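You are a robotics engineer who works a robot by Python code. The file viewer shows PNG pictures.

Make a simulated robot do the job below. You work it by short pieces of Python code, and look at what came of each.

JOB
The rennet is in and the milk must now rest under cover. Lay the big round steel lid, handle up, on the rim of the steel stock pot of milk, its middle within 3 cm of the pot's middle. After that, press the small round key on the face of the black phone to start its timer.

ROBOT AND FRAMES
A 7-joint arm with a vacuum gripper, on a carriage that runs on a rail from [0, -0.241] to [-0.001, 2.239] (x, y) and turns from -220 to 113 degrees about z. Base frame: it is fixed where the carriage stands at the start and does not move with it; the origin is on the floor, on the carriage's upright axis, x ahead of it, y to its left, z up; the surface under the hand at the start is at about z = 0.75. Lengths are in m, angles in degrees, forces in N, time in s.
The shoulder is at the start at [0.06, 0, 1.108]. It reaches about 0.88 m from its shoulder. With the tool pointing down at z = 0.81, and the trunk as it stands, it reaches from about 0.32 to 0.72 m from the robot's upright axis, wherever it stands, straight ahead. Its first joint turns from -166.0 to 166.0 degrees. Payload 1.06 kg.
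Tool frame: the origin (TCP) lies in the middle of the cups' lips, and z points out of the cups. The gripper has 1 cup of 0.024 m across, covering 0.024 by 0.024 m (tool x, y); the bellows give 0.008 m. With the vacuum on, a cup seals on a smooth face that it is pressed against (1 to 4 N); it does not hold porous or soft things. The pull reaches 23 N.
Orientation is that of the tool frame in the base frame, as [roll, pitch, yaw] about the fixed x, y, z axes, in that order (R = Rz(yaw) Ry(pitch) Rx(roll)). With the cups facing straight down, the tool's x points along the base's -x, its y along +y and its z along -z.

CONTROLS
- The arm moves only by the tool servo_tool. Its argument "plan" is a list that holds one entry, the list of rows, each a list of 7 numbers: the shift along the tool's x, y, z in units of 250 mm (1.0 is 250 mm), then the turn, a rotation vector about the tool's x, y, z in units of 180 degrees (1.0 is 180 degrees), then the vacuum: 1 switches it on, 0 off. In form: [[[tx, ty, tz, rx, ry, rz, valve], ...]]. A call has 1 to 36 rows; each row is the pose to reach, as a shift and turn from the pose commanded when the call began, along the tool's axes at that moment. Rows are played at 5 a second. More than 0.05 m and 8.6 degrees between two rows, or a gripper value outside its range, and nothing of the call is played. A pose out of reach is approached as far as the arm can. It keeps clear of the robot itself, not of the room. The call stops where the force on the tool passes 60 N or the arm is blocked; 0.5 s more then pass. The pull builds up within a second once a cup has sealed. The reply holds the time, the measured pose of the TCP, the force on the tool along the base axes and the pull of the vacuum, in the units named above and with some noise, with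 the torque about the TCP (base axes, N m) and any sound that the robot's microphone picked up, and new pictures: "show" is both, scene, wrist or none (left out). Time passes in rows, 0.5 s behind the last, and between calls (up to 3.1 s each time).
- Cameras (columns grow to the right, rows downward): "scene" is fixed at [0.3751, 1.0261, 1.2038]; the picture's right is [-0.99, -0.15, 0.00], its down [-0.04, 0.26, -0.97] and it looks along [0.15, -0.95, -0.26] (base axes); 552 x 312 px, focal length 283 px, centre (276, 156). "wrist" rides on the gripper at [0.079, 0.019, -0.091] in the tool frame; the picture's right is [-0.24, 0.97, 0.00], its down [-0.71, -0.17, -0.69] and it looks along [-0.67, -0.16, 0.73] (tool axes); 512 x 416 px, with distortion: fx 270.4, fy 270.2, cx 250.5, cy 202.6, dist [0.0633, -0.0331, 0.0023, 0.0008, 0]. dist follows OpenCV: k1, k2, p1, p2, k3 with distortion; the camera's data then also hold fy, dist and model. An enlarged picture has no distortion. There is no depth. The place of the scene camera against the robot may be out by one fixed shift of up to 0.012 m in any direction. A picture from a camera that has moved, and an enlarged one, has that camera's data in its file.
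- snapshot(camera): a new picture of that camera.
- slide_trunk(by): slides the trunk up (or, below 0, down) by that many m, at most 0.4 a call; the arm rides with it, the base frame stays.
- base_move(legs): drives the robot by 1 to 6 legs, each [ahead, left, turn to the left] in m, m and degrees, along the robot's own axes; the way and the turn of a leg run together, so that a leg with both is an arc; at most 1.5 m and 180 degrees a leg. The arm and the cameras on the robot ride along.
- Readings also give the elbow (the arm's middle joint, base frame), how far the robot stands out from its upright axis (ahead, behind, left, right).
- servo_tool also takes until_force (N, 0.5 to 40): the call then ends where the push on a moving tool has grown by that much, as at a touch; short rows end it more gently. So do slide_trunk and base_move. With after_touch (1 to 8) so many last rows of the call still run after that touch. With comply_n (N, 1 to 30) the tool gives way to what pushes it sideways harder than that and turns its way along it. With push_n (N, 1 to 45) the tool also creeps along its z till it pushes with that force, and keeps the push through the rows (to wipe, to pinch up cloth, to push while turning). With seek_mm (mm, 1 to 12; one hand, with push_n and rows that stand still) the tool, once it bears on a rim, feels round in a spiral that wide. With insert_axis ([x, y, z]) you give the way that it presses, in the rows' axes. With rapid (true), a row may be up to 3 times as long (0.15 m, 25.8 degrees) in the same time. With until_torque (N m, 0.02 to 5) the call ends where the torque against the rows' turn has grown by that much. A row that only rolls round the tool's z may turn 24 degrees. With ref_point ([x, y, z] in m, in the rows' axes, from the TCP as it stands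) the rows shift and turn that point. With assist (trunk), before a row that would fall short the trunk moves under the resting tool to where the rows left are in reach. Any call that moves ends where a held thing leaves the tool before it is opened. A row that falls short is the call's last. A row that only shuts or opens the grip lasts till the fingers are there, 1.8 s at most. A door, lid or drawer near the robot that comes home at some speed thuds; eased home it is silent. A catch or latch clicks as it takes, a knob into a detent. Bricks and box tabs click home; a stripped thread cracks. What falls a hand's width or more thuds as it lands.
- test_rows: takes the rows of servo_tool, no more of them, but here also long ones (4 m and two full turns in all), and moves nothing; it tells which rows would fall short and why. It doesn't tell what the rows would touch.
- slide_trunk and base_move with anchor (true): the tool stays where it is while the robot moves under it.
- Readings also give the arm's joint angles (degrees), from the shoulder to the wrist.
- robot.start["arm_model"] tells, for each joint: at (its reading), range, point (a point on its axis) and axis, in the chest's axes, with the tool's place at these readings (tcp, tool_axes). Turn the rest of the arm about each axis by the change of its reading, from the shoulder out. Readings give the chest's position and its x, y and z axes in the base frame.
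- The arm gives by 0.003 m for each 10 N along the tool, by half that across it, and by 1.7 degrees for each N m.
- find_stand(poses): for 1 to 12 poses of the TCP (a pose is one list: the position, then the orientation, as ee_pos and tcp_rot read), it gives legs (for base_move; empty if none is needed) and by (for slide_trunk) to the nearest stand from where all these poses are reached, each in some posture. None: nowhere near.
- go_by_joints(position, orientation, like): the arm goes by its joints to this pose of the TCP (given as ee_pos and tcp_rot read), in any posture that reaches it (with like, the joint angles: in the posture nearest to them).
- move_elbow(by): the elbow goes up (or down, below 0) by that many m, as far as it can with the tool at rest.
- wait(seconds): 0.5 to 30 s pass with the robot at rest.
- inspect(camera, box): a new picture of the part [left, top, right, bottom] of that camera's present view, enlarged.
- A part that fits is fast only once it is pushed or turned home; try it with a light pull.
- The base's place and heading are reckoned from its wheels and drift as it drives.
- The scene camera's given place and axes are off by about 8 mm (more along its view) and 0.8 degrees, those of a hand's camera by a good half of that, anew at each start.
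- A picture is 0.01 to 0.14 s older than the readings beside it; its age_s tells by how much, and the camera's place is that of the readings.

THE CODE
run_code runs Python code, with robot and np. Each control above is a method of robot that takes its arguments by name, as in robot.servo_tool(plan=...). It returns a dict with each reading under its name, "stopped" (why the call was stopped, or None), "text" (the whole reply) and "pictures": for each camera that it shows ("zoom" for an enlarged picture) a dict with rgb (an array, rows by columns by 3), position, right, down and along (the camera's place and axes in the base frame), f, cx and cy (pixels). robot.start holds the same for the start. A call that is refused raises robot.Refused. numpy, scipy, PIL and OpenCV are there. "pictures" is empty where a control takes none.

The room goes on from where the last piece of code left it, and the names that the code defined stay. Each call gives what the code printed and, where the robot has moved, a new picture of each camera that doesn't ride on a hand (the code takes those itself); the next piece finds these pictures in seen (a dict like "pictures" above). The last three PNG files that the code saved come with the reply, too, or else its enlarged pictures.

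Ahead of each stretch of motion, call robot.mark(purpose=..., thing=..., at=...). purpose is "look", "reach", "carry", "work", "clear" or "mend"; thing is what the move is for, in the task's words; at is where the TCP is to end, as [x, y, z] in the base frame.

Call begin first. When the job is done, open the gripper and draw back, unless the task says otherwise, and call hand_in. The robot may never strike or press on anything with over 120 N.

Request:
begin()

```text
The code runs in /workdir/runs/start0.
t: 0.0
ee_pos: [0.4124, -0.1768, 1.2529]
tcp_rot: [180.0, 0.0, -180.0]
force: [0.1, 0.5, 0.6]
ft_torque: [-0.01, 0.0, 0.0]
pull: 0.1
joint angles: [2.3, 1.6, -24.8, 92.7, 0.7, 85.8, -27.2]
elbow: [0.1013, -0.0149, 1.4393]
trunk travel left (down, up): [-0.515, 0.075]
robot x, y, heading: [0.0001, 0.0005, 0.1]
stands out: [0.465, 0.223, 2.449, 0.451]
chest position: [-0.0006, 0.0, 1.1075]
chest axes: [[1.0, 0.0, 0.0], [0.0, 1.0, 0.0], [0.0, 0.0, 1.0]]
at 0 s; pictures: scene
```

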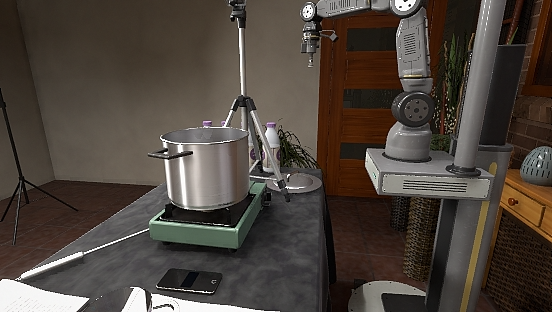

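```python
import json
from PIL import Image
print({k:v for k,v in robot.start.items() if k not in('pictures',)})
s=robot.snapshot(camera='scene')['pictures']['scene']
w=robot.snapshot(camera='wrist')['pictures']['wrist']
print({k:v for k,v in w.items() if k!='rgb'})
print({k:v for k,v in s.items() if k!='rgb'})
Image.fromarray(s['rgb']).resize((1656,936),Image.LANCZOS).save('s.png')
Image.fromarray(w['rgb']).resize((1280,1040),Image.LANCZOS).save('w.png')
```

```text
{'stopped': None, 'text': 't: 0.0\nee_pos: [0.4124, -0.1768, 1.2529]\ntcp_rot: [180.0, 0.0, -180.0]\nforce: [0.1, 0.5, 0.6]\nft_torque: [-0.01, 0.0, 0.0]\npull: 0.1\njoint angles: [2.3, 1.6, -24.8, 92.7, 0.7, 85.8, -27.2]\nelbow: [0.1013, -0.0149, 1.4393]\ntrunk travel left (down, up): [-0.515, 0.075]\nrobot x, y, heading: [0.0001, 0.0005, 0.1]\nstands out: [0.465, 0.223, 2.449, 0.451]\nchest position: [-0.0006, 0.0, 1.1075]\nchest axes: [[1.0, 0.0, 0.0], [0.0, 1.0, 0.0], [0.0, 0.0, 1.0]]', 't': 0.0, 'ee_pos': [0.4124, -0.1768, 1.2529], 'tcp_rot': [180.0, 0.0, -180.0], 'force': [0.1, 0.5, 0.6], 'ft_torque': [-0.01, 0.0, 0.0], 'pull': 0.1, 'joint angles': [2.3, 1.6, -24.8, 92.7, 0.7, 85.8, -27.2], 'elbow': [0.1013, -0.0149, 1.4393], 'trunk travel left (down, up)': [-0.515, 0.075], 'robot x, y, heading': [0.0001, 0.0005, 0.1], 'stands out': [0.465, 0.223, 2.449, 0.451], 'chest position': [-0.0006, 0.0, 1.1075], 'chest axes': [[1.0, 0.0, 0.0], [0.0, 1.0, 0.0], [0.0, 0.0, 1.0]], 'arm_model': {'at': [2.3, 1.63, -24.84, 92.69, 0.68, 85.84, -27.19], 'range': [[-164.0, 164.0], [-84.0, 118.0], [-147.0, 147.0], [2.0, 147.0], [-164.0, 164.0], [-115.0, 115.0], [-172.0, 172.0]], 'point': [[0.06, 0.0, -0.1637], [0.06, 0.0, 0.0], [0.0628, -0.0001, 0.0994], [0.1023, -0.0173, 0.3303], [0.2036, -0.0688, 0.3591], [0.4133, -0.1765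, 0.3419], [0.4133, -0.1765, 0.2719]], 'axis': [[0.0, 0.0, -1.0], [0.0402, 0.9992, 0.0], [0.0284, -0.0011, 0.9996], [0.4561, 0.8899, -0.0119], [0.8872, -0.4557, -0.0726], [0.4569, 0.8895, 0.0], [0.0, 0.0, -1.0]], 'slides': [False, False, False, False, False, False, False], 'tcp': [0.4133, -0.1765, 0.1439], 'tool_axes': [[-1.0, 0.0, 0.0], [0.0, 1.0, 0.0], [0.0, 0.0, -1.0]]}}
{'position': array([ 0.3357, -0.1563,  1.343 ]), 'right': array([ 0.2368,  0.9716, -0.0023]), 'down': array([ 0.7075, -0.1708,  0.6857]), 'along': array([ 0.6658, -0.164 , -0.7279]), 'f': 270.4, 'cx': 250.5, 'cy': 202.6, 'fy': 270.2, 'dist': array([ 0.0633, -0.0331,  0.0023,  0.0008,  0.    ]), 'model': 'radial', 'age_s': 0.095}
{'position': array([0.3751, 1.0261, 1.2038]), 'right': array([-0.9885, -0.1515,  0.    ]), 'down': array([-0.0395,  0.2576, -0.9654]), 'along': array([ 0.1462, -0.9543, -0.2606]), 'f': 283.1, 'cx': 276.0, 'cy': 156.0, 'age_s': 0.104}
at 0 s; pictures: s.png, w.png
```

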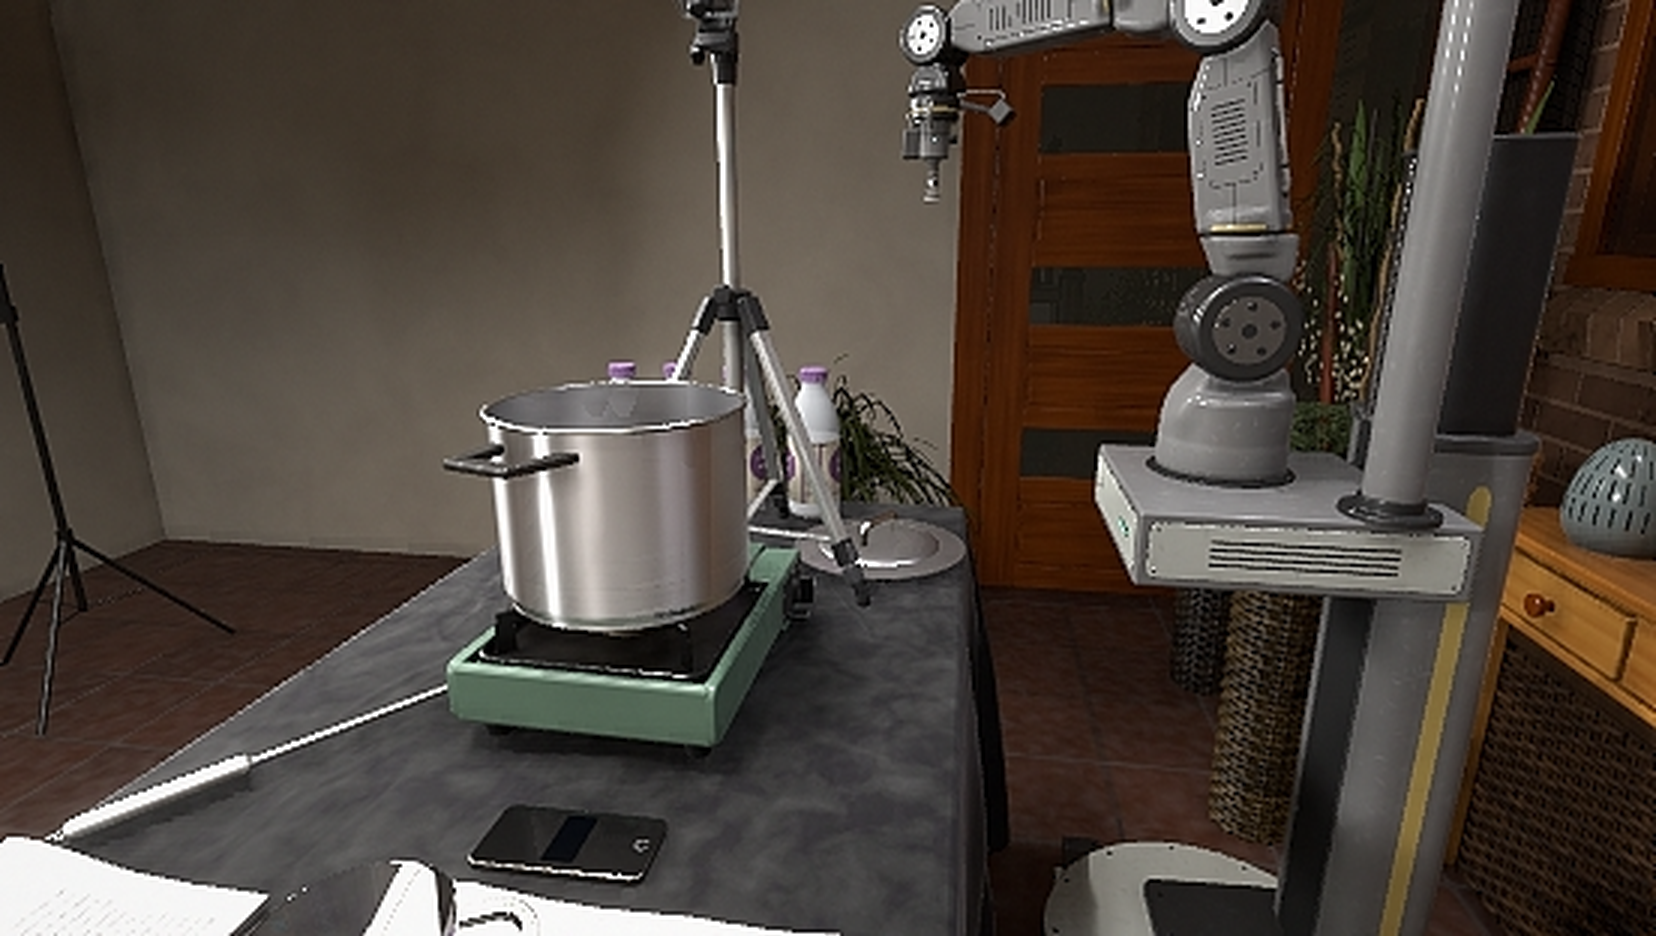

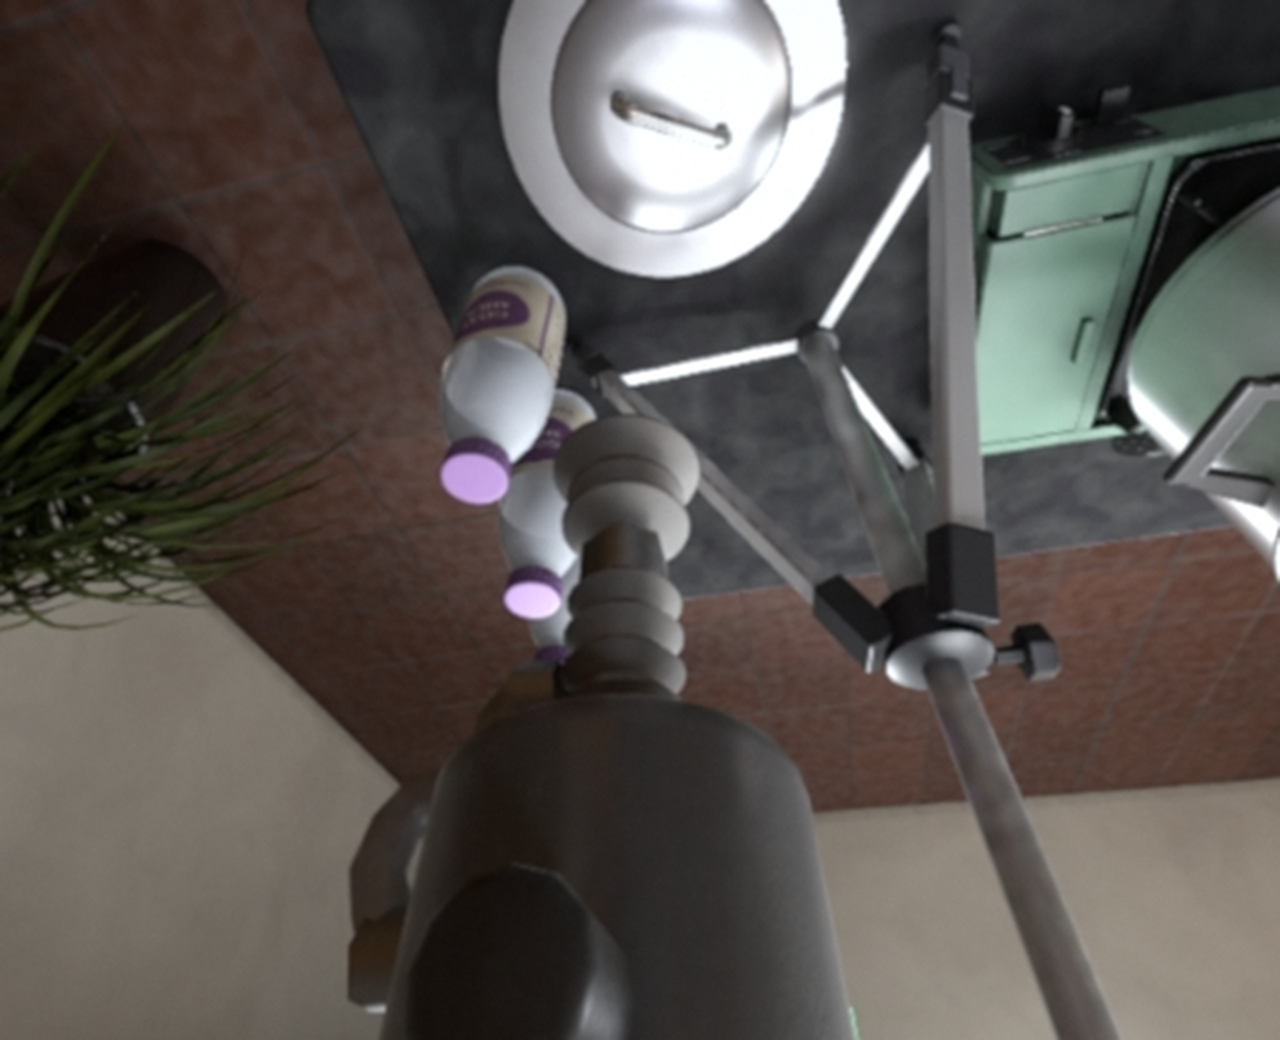

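```python
def zoom(cam,box,name=None):
    r=robot.inspect(camera=cam,box=box); p=r['pictures']['zoom']
    print(p['rgb'].shape,{k:v for k,v in p.items() if k!='rgb'})
    if name: Image.fromarray(p['rgb']).save(name)
    return p
z1=zoom('scene',[245,150,337,210],'z1.png')
z2=zoom('wrist',[185,0,355,130],'z2.png')
z3=zoom('scene',[140,110,280,230],'z3.png')
```

```text
(312, 552, 3) {'position': array([0.3751, 1.0261, 1.2038]), 'right': array([-0.9885, -0.1515,  0.    ]), 'down': array([-0.0395,  0.2576, -0.9654]), 'along': array([ 0.1462, -0.9543, -0.2606]), 'f': 1472.2, 'cx': 198.0, 'cy': 31.2, 'age_s': 0.104}
(416, 512, 3) {'position': array([ 0.3357, -0.1563,  1.343 ]), 'right': array([ 0.2368,  0.9716, -0.0023]), 'down': array([ 0.7075, -0.1708,  0.6857]), 'along': array([ 0.6658, -0.164 , -0.7279]), 'f': 822.1, 'cx': 198.0, 'cy': 619.5, 'age_s': 0.095}
(312, 552, 3) {'position': array([0.3751, 1.0261, 1.2038]), 'right': array([-0.9885, -0.1515,  0.    ]), 'down': array([-0.0395,  0.2576, -0.9654]), 'along': array([ 0.1462, -0.9543, -0.2606]), 'f': 736.1, 'cx': 447.6, 'cy': 119.6, 'age_s': 0.104}
at 0 s; pictures: z1.png, z2.png, z3.png
```

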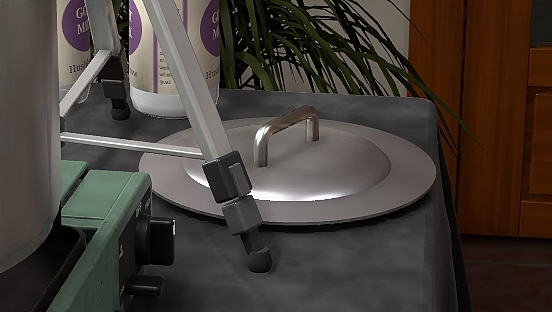

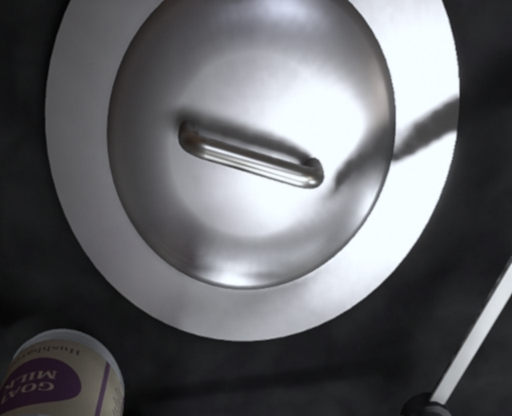

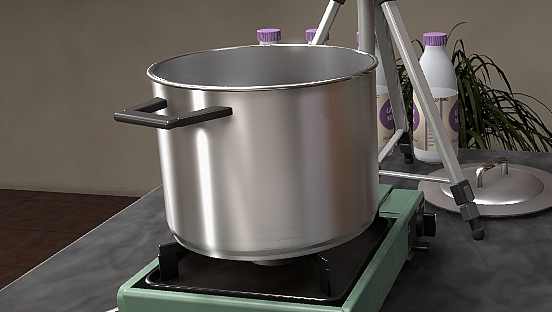

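```python
import cv2
def ray(p,u,v):
    if 'dist' in p:
        K=np.array([[p['f'],0,p['cx']],[0,p['fy'],p['cy']],[0,0,1]])
        x,y=cv2.undistortPoints(np.array([[[u,v]]],float),K,np.array(p['dist']))[0,0]
    else:
        x=(u-p['cx'])/p['f'];y=(v-p['cy'])/p['f']
    d=x*np.array(p['right'])+y*np.array(p['down'])+np.array(p['along'])
    return np.array(p['position']),d/np.linalg.norm(d)
def onz(p,u,v,z):
    o,d=ray(p,u,v);return o+d*(z-o[2])/d[2]
def proj(p,P):
    P=np.atleast_2d(P)-np.array(p['position'])
    c=np.stack([P@p['right'],P@p['down'],P@p['along']],1)
    if 'dist' in p:
        K=np.array([[p['f'],0,p['cx']],[0,p['fy'],p['cy']],[0,0,1]])
        return cv2.projectPoints(c,np.zeros(3),np.zeros(3),K,np.array(p['dist']))[0][:,0]
    return np.stack([p['cx']+p['f']*c[:,0]/c[:,2],p['cy']+p['f']*c[:,1]/c[:,2]],1)
def tri(*obs):
    A=np.zeros((3,3));b=np.zeros(3);R=[ray(*o) for o in obs]
    for o,d in R:
        M=np.eye(3)-np.outer(d,d);A+=M;b+=M@o
    X=np.linalg.solve(A,b)
    return X,[float(np.linalg.norm(np.cross(X-o,d))) for o,d in R]
def big(p,name,k=3):
    im=Image.fromarray(p['rgb']);im.resize((im.width*k,im.height*k),Image.BICUBIC).save(name)
np.set_printoptions(precision=4,suppress=True)
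big(z1,'z1.png');big(z2,'z2.png');big(z3,'z3.png')
print(tri((z1,261,166),(z2,313,165)))
print(tri((z1,312,140),(z2,190,128)))
```

```text
(array([ 0.4958, -0.1223,  0.7756]), [0.0022761688207766826, 0.0022761688207766453])
(array([ 0.4583, -0.1919,  0.7763]), [0.00272272461081119, 0.002722724610811204])
at 0 s; pictures: z1.png, z2.png, z3.png
```

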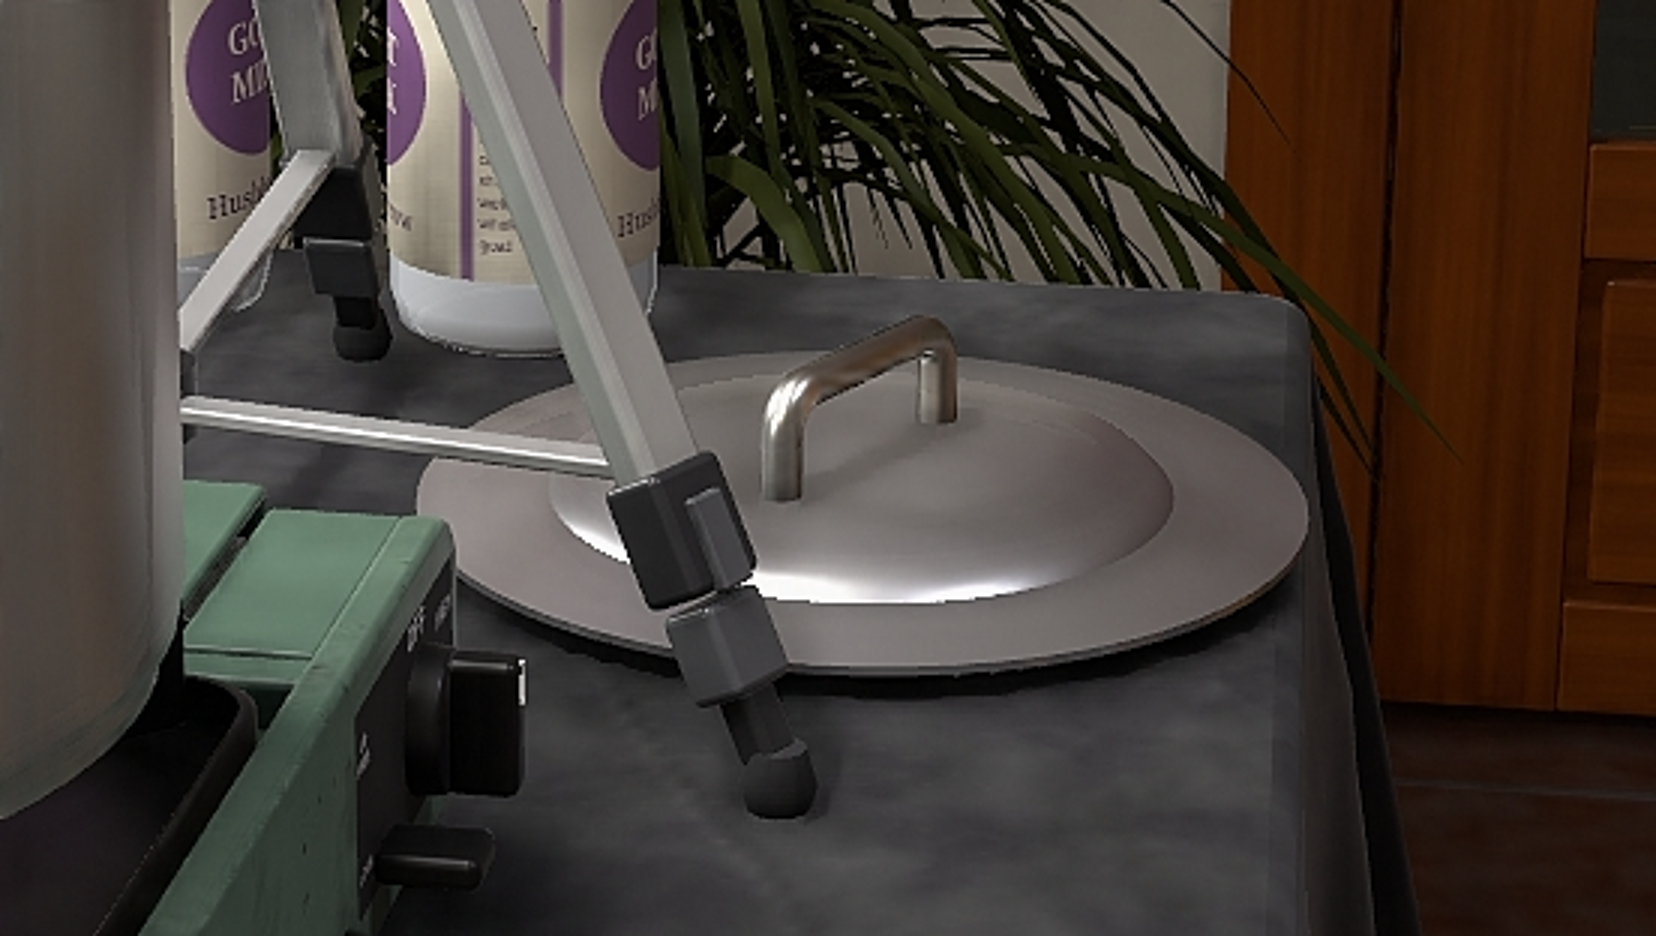

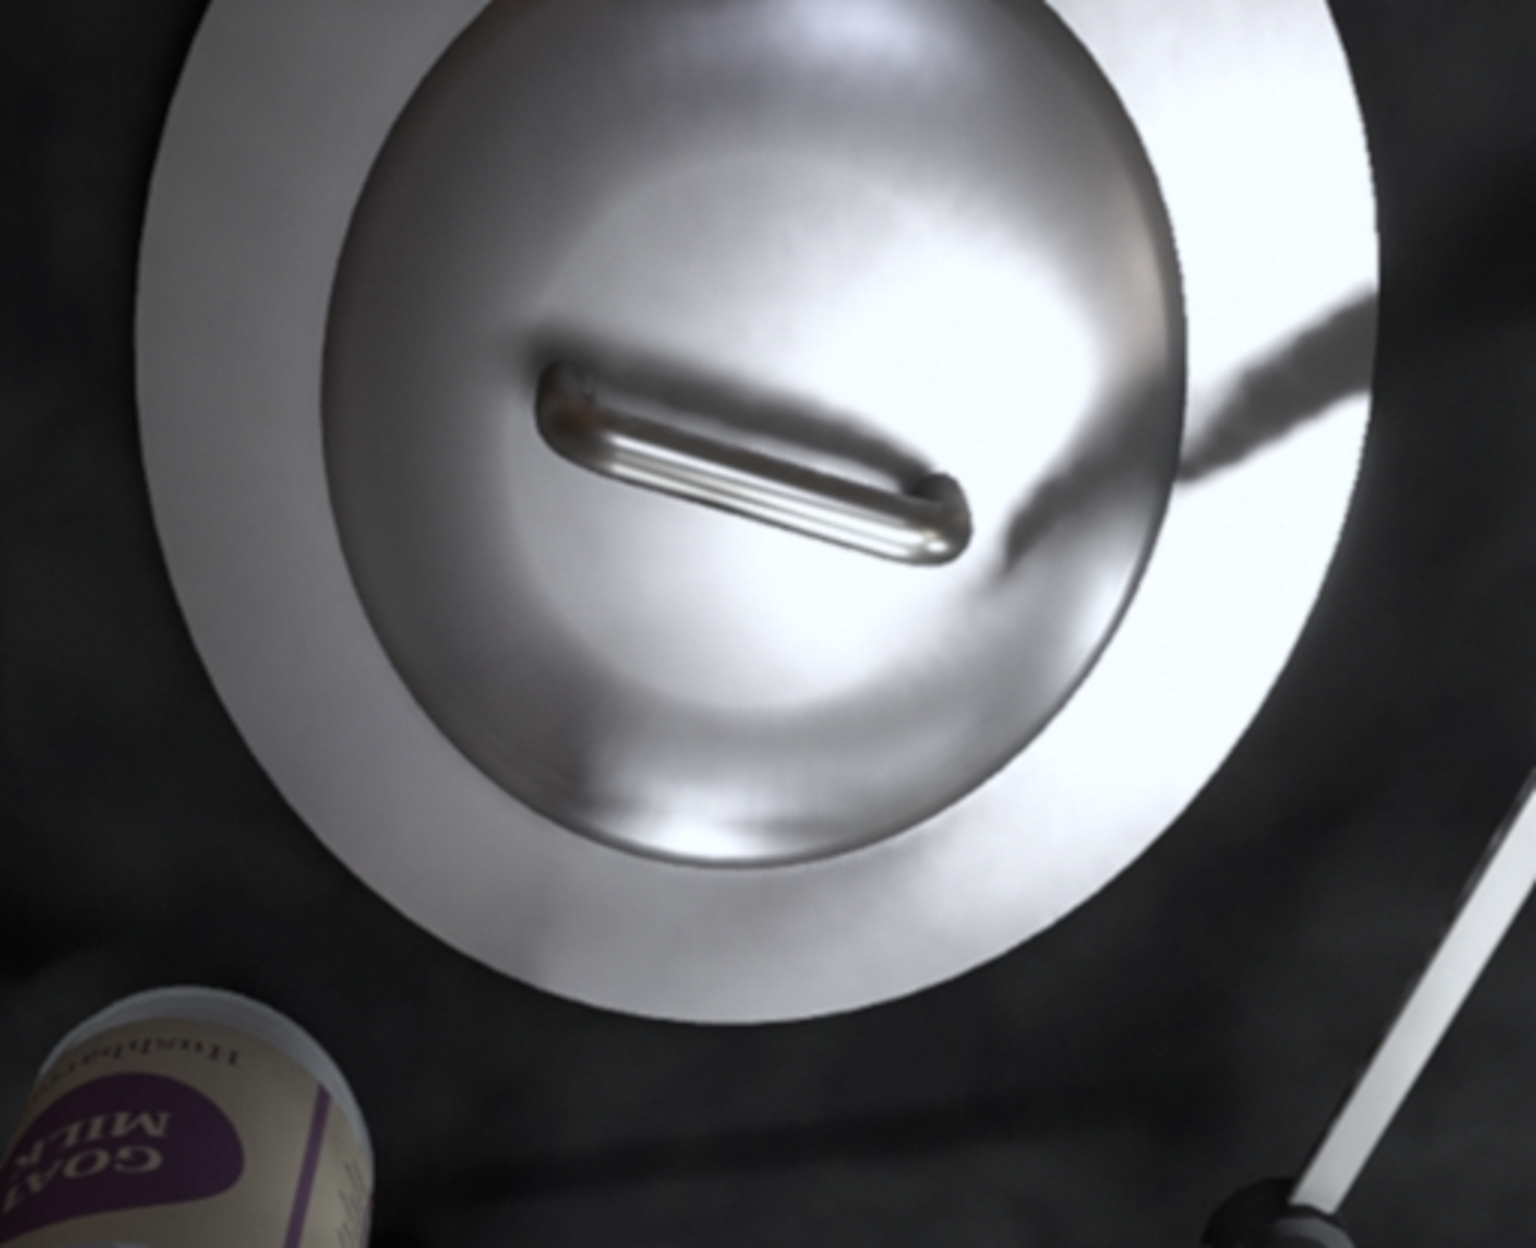

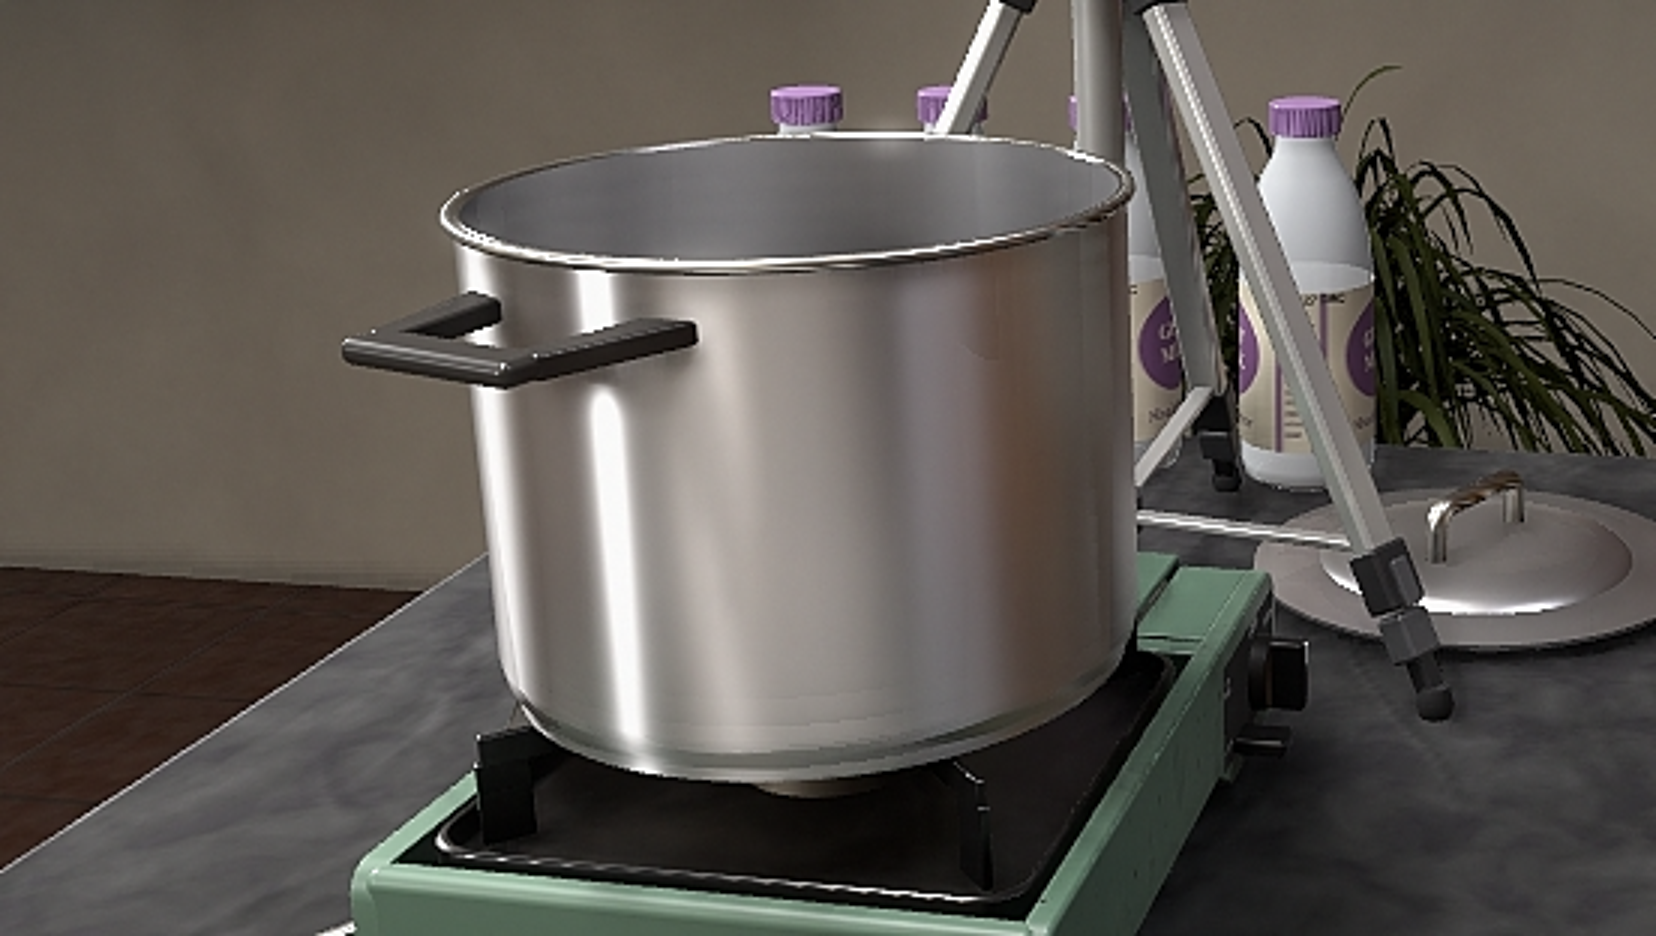

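```python
from scipy.optimize import least_squares
def circ(P):
    P=np.array(P);A=np.c_[2*P[:,0],2*P[:,1],np.ones(len(P))];x=np.linalg.lstsq(A,(P[:,:2]**2).sum(1),rcond=None)[0]
    r=np.sqrt(x[2]+x[0]**2+x[1]**2);return np.array([x[0],x[1],r,np.std(np.hypot(P[:,0]-x[0],P[:,1]-x[1]))])
def fit(p,pts,z,k=3): return circ([onz(p,(u+.5)/k-.5,(v+.5)/k-.5,z) for u,v in pts])
lw=[(208,5),(150,200),(135,340),(165,560),(290,808),(500,972),(740,1024),(1000,968),(1200,795),(1340,530),(1379,280),(1330,5)]
ls=[(417,500),(460,575),(600,640),(870,668),(1100,648),(1260,585),(1308,515),(1240,425),(1050,365),(850,350),(680,365),(520,405)]
fl=[(780,155),(640,185),(545,270),(505,440),(545,600),(640,685),(750,710),(880,680),(900,180)]
for z in(0.75,0.755,0.76,0.765,0.77):
    print(z,fit(z2,lw,z),fit(z1,ls,z))
print('flat',fit(z2,fl,0.776))
pr=[(441,215),(480,245),(580,264),(720,269),(900,259),(1050,232),(1120,205),(1135,184),(1100,155),(1000,137),(880,131),(750,136),(600,155),(490,182)]
for z in(1.0,1.02,1.04,1.05,1.06,1.08): print(z,fit(z3,pr,z))
z4=zoom('wrist',[360,20,512,260],'z4.png');big(z4,'z4.png')
z5=zoom('scene',[190,0,330,150]);big(z5,'z5.png')
z6=zoom('scene',[145,255,237,307]);big(z6,'z6.png')
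```

```text
0.75 [ 0.4801 -0.158   0.1313  0.0008] [ 0.4832 -0.2002  0.1328  0.0027]
0.755 [ 0.4789 -0.158   0.1301  0.0008] [ 0.482  -0.1867  0.1314  0.0026]
0.76 [ 0.4776 -0.158   0.129   0.0008] [ 0.4808 -0.1732  0.1299  0.0026]
0.765 [ 0.4764 -0.158   0.1279  0.0008] [ 0.4797 -0.1597  0.1285  0.0026]
0.77 [ 0.4752 -0.1579  0.1268  0.0008] [ 0.4785 -0.1461  0.127   0.0025]
flat [ 0.4759 -0.1575  0.0521  0.001 ]
1.0 [0.8034 0.0004 0.1719 0.0056]
1.02 [0.7613 0.1011 0.155  0.0051]
1.04 [0.7193 0.2017 0.1381 0.0045]
1.05 [0.6983 0.2521 0.1297 0.0043]
1.06 [0.6773 0.3024 0.1213 0.004 ]
1.08 [0.6353 0.403  0.1044 0.0034]
(416, 512, 3) {'position': array([ 0.3357, -0.1563,  1.343 ]), 'right': array([ 0.2368,  0.9716, -0.0023]), 'down': array([ 0.7075, -0.1708,  0.6857]), 'along': array([ 0.6658, -0.164 , -0.7279]), 'f': 477.0, 'cx': 55.1, 'cy': 316.1, 'age_s': 0.095}
(312, 552, 3) {'position': array([0.3751, 1.0261, 1.2038]), 'right': array([-0.9885, -0.1515,  0.    ]), 'down': array([-0.0395,  0.2576, -0.9654]), 'along': array([ 0.1462, -0.9543, -0.2606]), 'f': 588.9, 'cx': 309.3, 'cy': 324.5, 'age_s': 0.104}
(312, 552, 3) {'position': array([0.3751, 1.0261, 1.2038]), 'right': array([-0.9885, -0.1515,  0.    ]), 'down': array([-0.0395,  0.2576, -0.9654]), 'along': array([ 0.1462, -0.9543, -0.2606]), 'f': 1698.7, 'cx': 786.0, 'cy': -594.0, 'age_s': 0.104}
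at 0 s; pictures: z4.png, z5.png, z6.png
```

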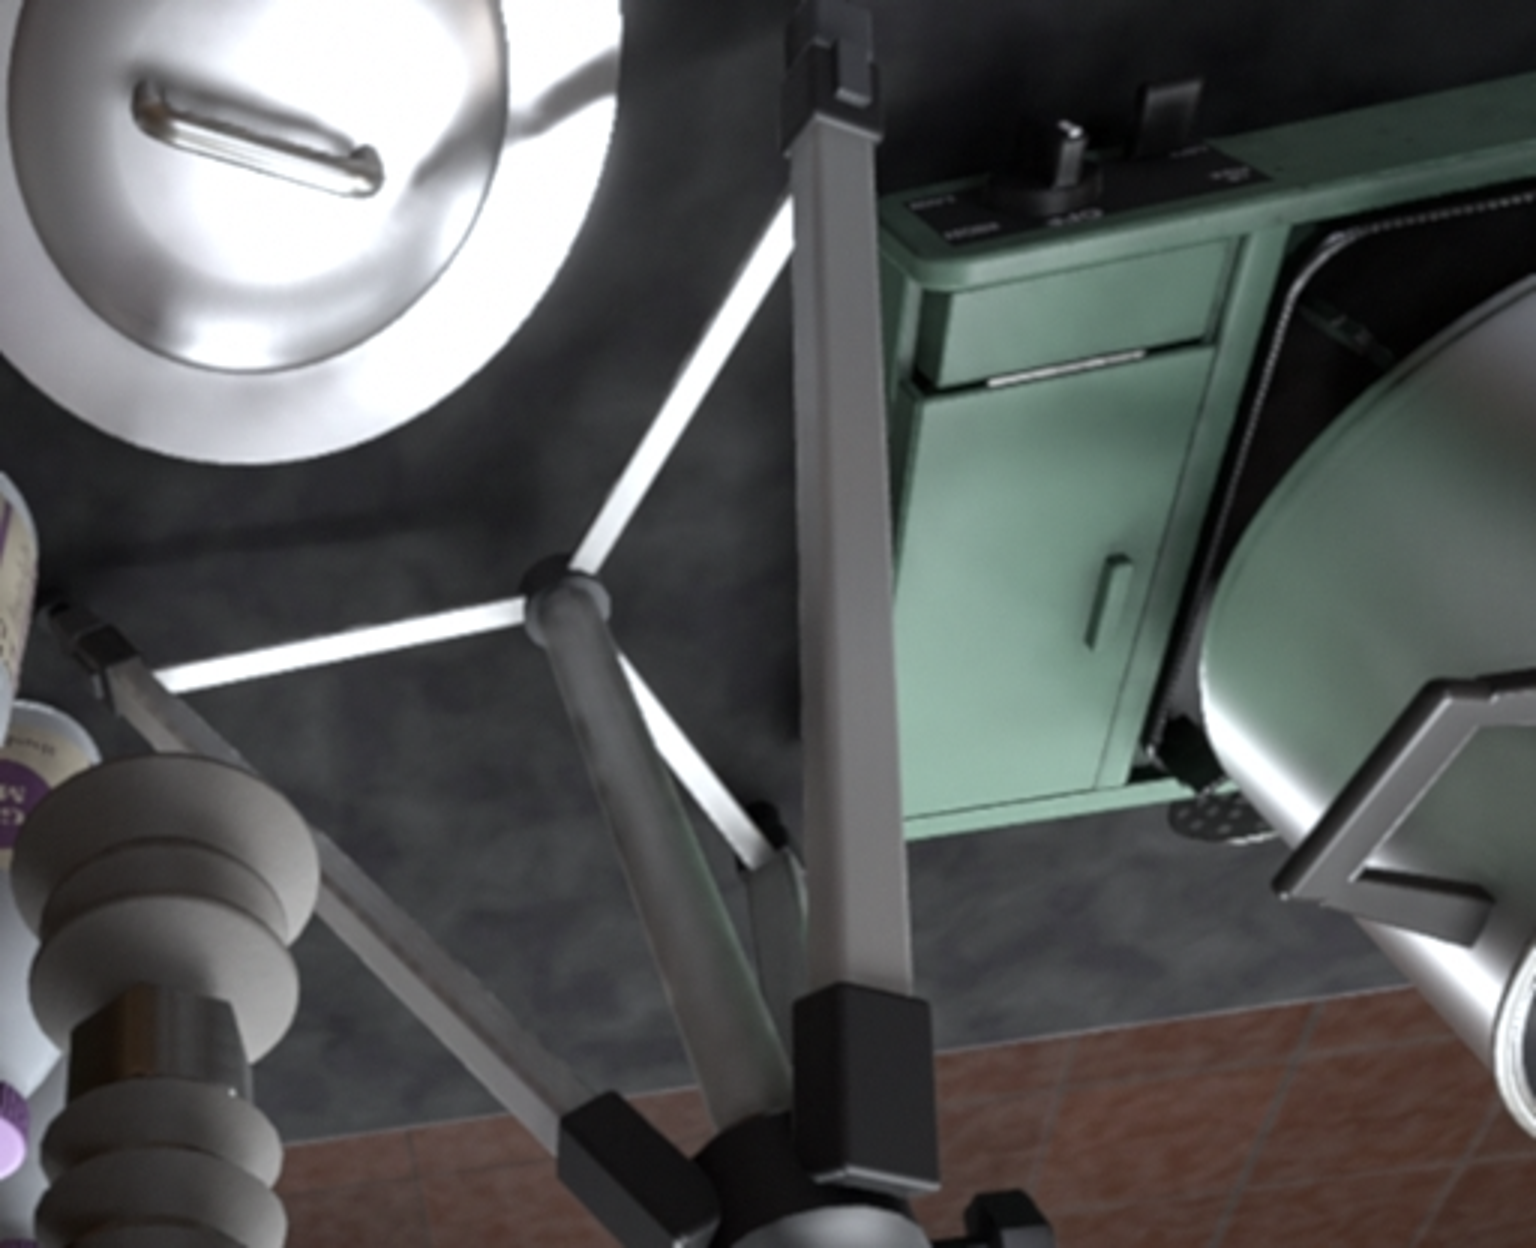

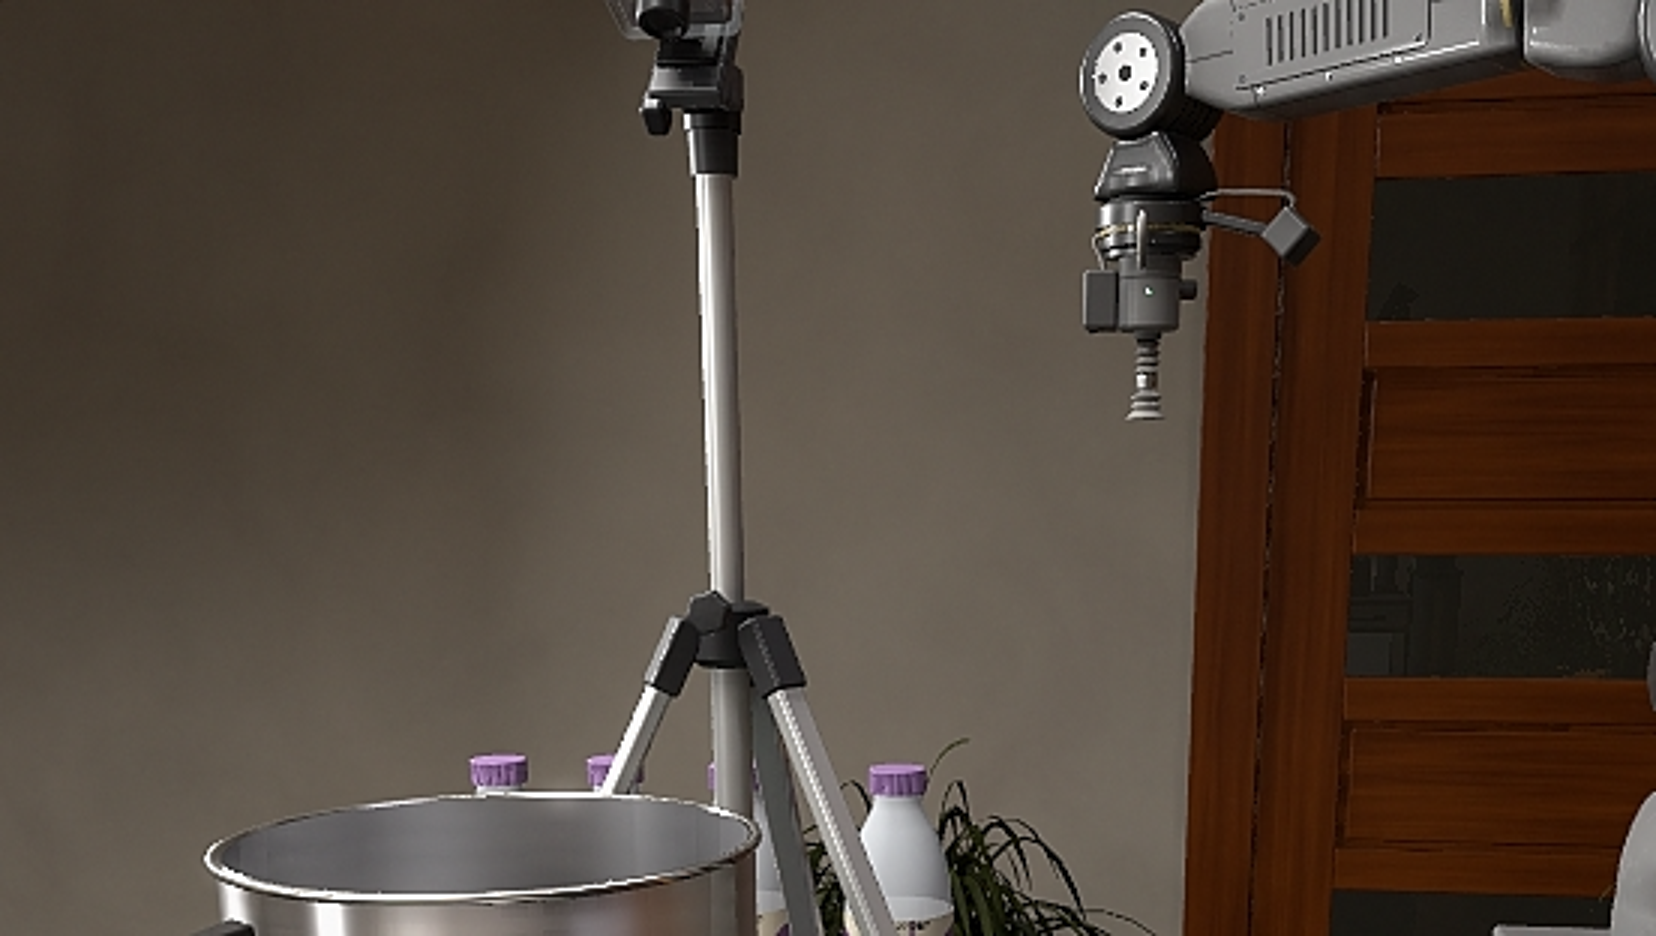

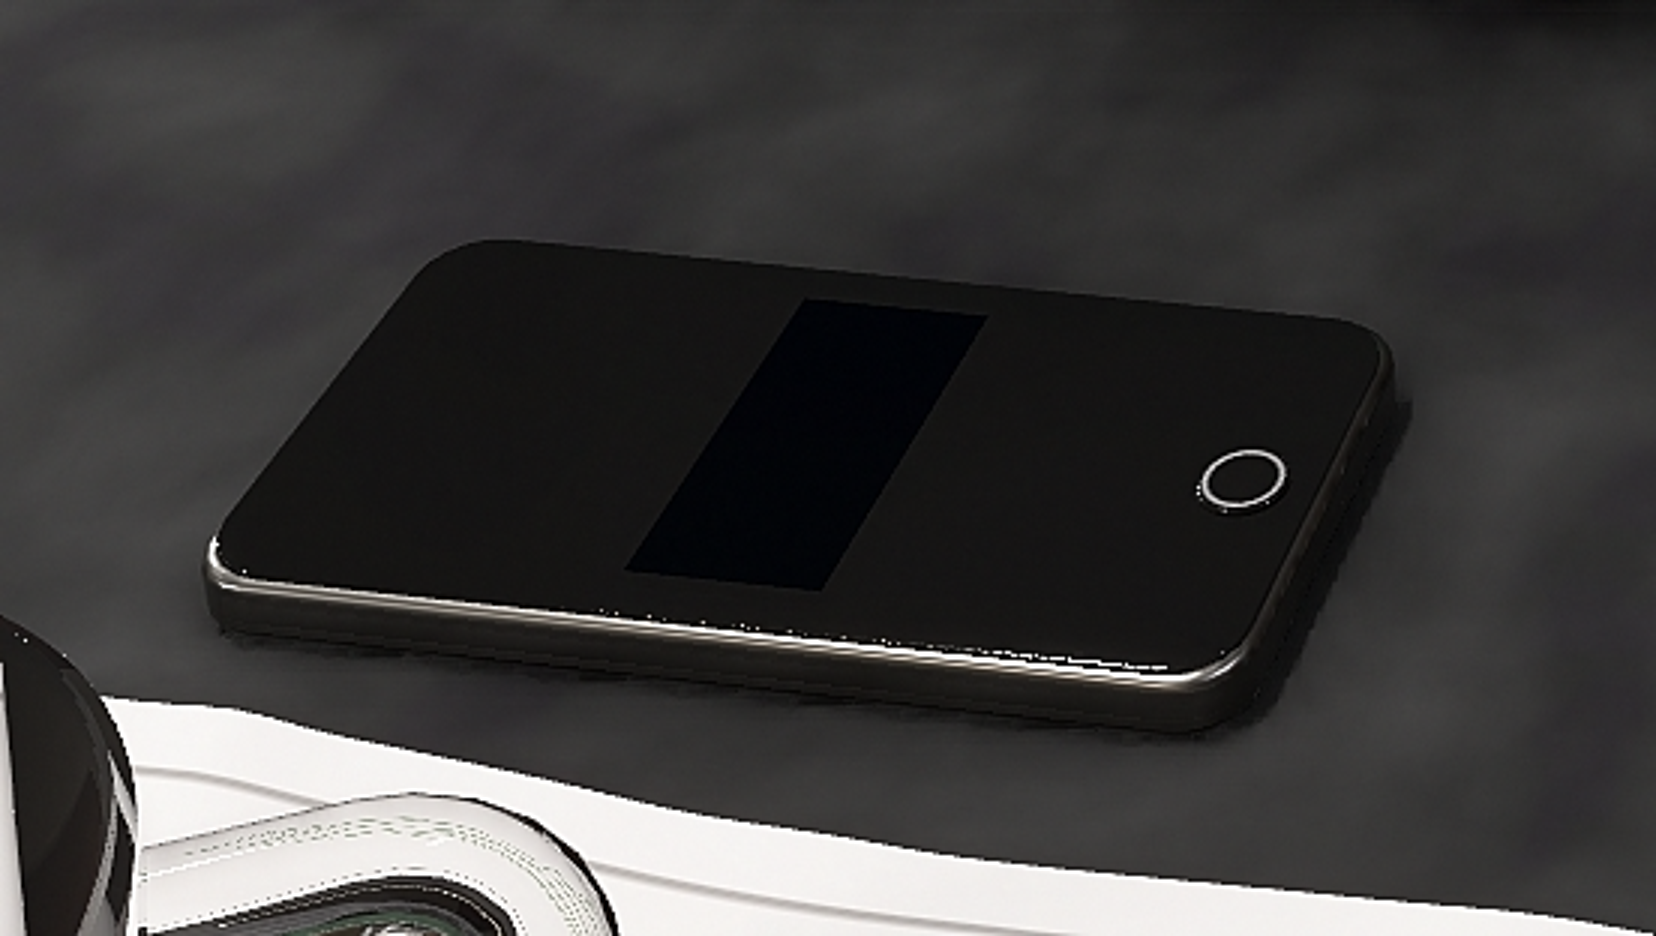

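```python
def k3(u,v,k=3): return ((u+.5)/k-.5,(v+.5)/k-.5)
print('tcp',proj(z5,[0.4124,-0.1768,1.2529])*3+1, (1145,419))
print('wrist',proj(z5,[0.4124,-0.1768,1.1075+.3419])*3+1)
print('tcp in wrist',proj(w,[0.4124,-0.1768,1.2529])*2.5)
W=lambda u,v:(w,*k3(u,v,2.5))
print('hub top',tri(W(940,660),(z5,*k3(727,606))))
print('foot near',tri(W(950,35),(z1,*k3(780,785))))
print('clamp near',tri((z4,*k3(830,125)),(z1,*k3(665,470))))
print('leg top',tri((z4,*k3(860,995)),(z5,*k3(785,690))))
print('foot far',tri((z4,*k3(55,612)),(z1,*k3(360,335))))
print('cap1',tri(W(475,477),(z5,*k3(897,769))))
print('cap2',tri(W(533,599),(z5,*k3(736,766))))
print('knob',tri((z4,*k3(1072,128)),(z1,*k3(522,662))))
print('lever',tri((z4,*k3(1172,88)),(z1,*k3(488,845))))
print('key',onz(z6,*k3(1243,478),0.76))
for z in (1.03,1.04,1.05,1.06,1.07):
    print(z,[onz(z4,*k3(u,v),z)[:2] for u,v in[(1535,945),(1505,1000),(1495,1060),(1510,1115),(1535,1145)]])
z7=zoom('wrist',[430,120,512,250]);big(z7,'z7.png')
z8=zoom('scene',[155,115,255,160]);big(z8,'z8.png')
z9=zoom('scene',[0,200,300,312]);big(z9,'z9.png')
```

```text
tcp [[1154.067   418.8303]] (1145, 419)
wrist [[1164.6513   85.062 ]]
tcp in wrist [[617.532  483.9058]]
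hub top (array([ 0.6702, -0.0698,  1.1372]), [0.0012606720189007187, 0.001260672018900725])
foot near (array([0.4792, 0.0401, 0.7626]), [0.0016225579705982966, 0.0016225579705981914])
clamp near (array([0.5076, 0.0189, 0.8332]), [0.004717805424801385, 0.004717805424801167])
leg top (array([ 0.6282, -0.0468,  1.0878]), [0.0017437936667872792, 0.0017437936667871086])
foot far (array([ 0.6509, -0.2865,  0.7623]), [0.0012220885865423154, 0.001222088586542236])
cap1 (array([ 0.605 , -0.3278,  0.9972]), [0.003397689721016687, 0.0033976897210169156])
cap2 (array([ 0.7368, -0.3327,  0.9964]), [0.002131643480906692, 0.002131643480906839])
knob (array([0.5309, 0.1019, 0.8159]), [0.002764082504613272, 0.0027640825046133435])
lever (array([0.5332, 0.1445, 0.7907]), [0.0008917595593343781, 0.0008917595593344243])
key [0.5976 0.506  0.76  ]
1.03 [array([0.7162, 0.1711]), array([0.7403, 0.1714]), array([0.7705, 0.1789]), array([0.8024, 0.1942]), array([0.8222, 0.2087])]
1.04 [array([0.7041, 0.1606]), array([0.7274, 0.1609]), array([0.7566, 0.1682]), array([0.7874, 0.183 ]), array([0.8067, 0.197 ])]
1.05 [array([0.6919, 0.1502]), array([0.7145, 0.1505]), array([0.7427, 0.1574]), array([0.7725, 0.1718]), array([0.7911, 0.1853])]
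1.06 [array([0.6798, 0.1397]), array([0.7016, 0.14  ]), array([0.7288, 0.1467]), array([0.7576, 0.1606]), array([0.7756, 0.1737])]
1.07 [array([0.6676, 0.1292]), array([0.6886, 0.1295]), array([0.7149, 0.136 ]), array([0.7427, 0.1494]), array([0.76 , 0.162])]
(416, 512, 3) {'position': array([ 0.3357, -0.1563,  1.343 ]), 'right': array([ 0.2368,  0.9716, -0.0023]), 'down': array([ 0.7075, -0.1708,  0.6857]), 'along': array([ 0.6658, -0.164 , -0.7279]), 'f': 884.7, 'cx': -335.5, 'cy': 265.3, 'age_s': 0.095}
(312, 552, 3) {'position': array([0.3751, 1.0261, 1.2038]), 'right': array([-0.9885, -0.1515,  0.    ]), 'down': array([-0.0395,  0.2576, -0.9654]), 'along': array([ 0.1462, -0.9543, -0.2606]), 'f': 1562.8, 'cx': 667.9, 'cy': 258.1, 'age_s': 0.104}
(312, 552, 3) {'position': array([0.3751, 1.0261, 1.2038]), 'right': array([-0.9885, -0.1515,  0.    ]), 'down': array([-0.0395,  0.2576, -0.9654]), 'along': array([ 0.1462, -0.9543, -0.2606]), 'f': 520.9, 'cx': 507.8, 'cy': 25.0, 'age_s': 0.104}
at 0 s; pictures: z7.png, z8.png, z9.png
```

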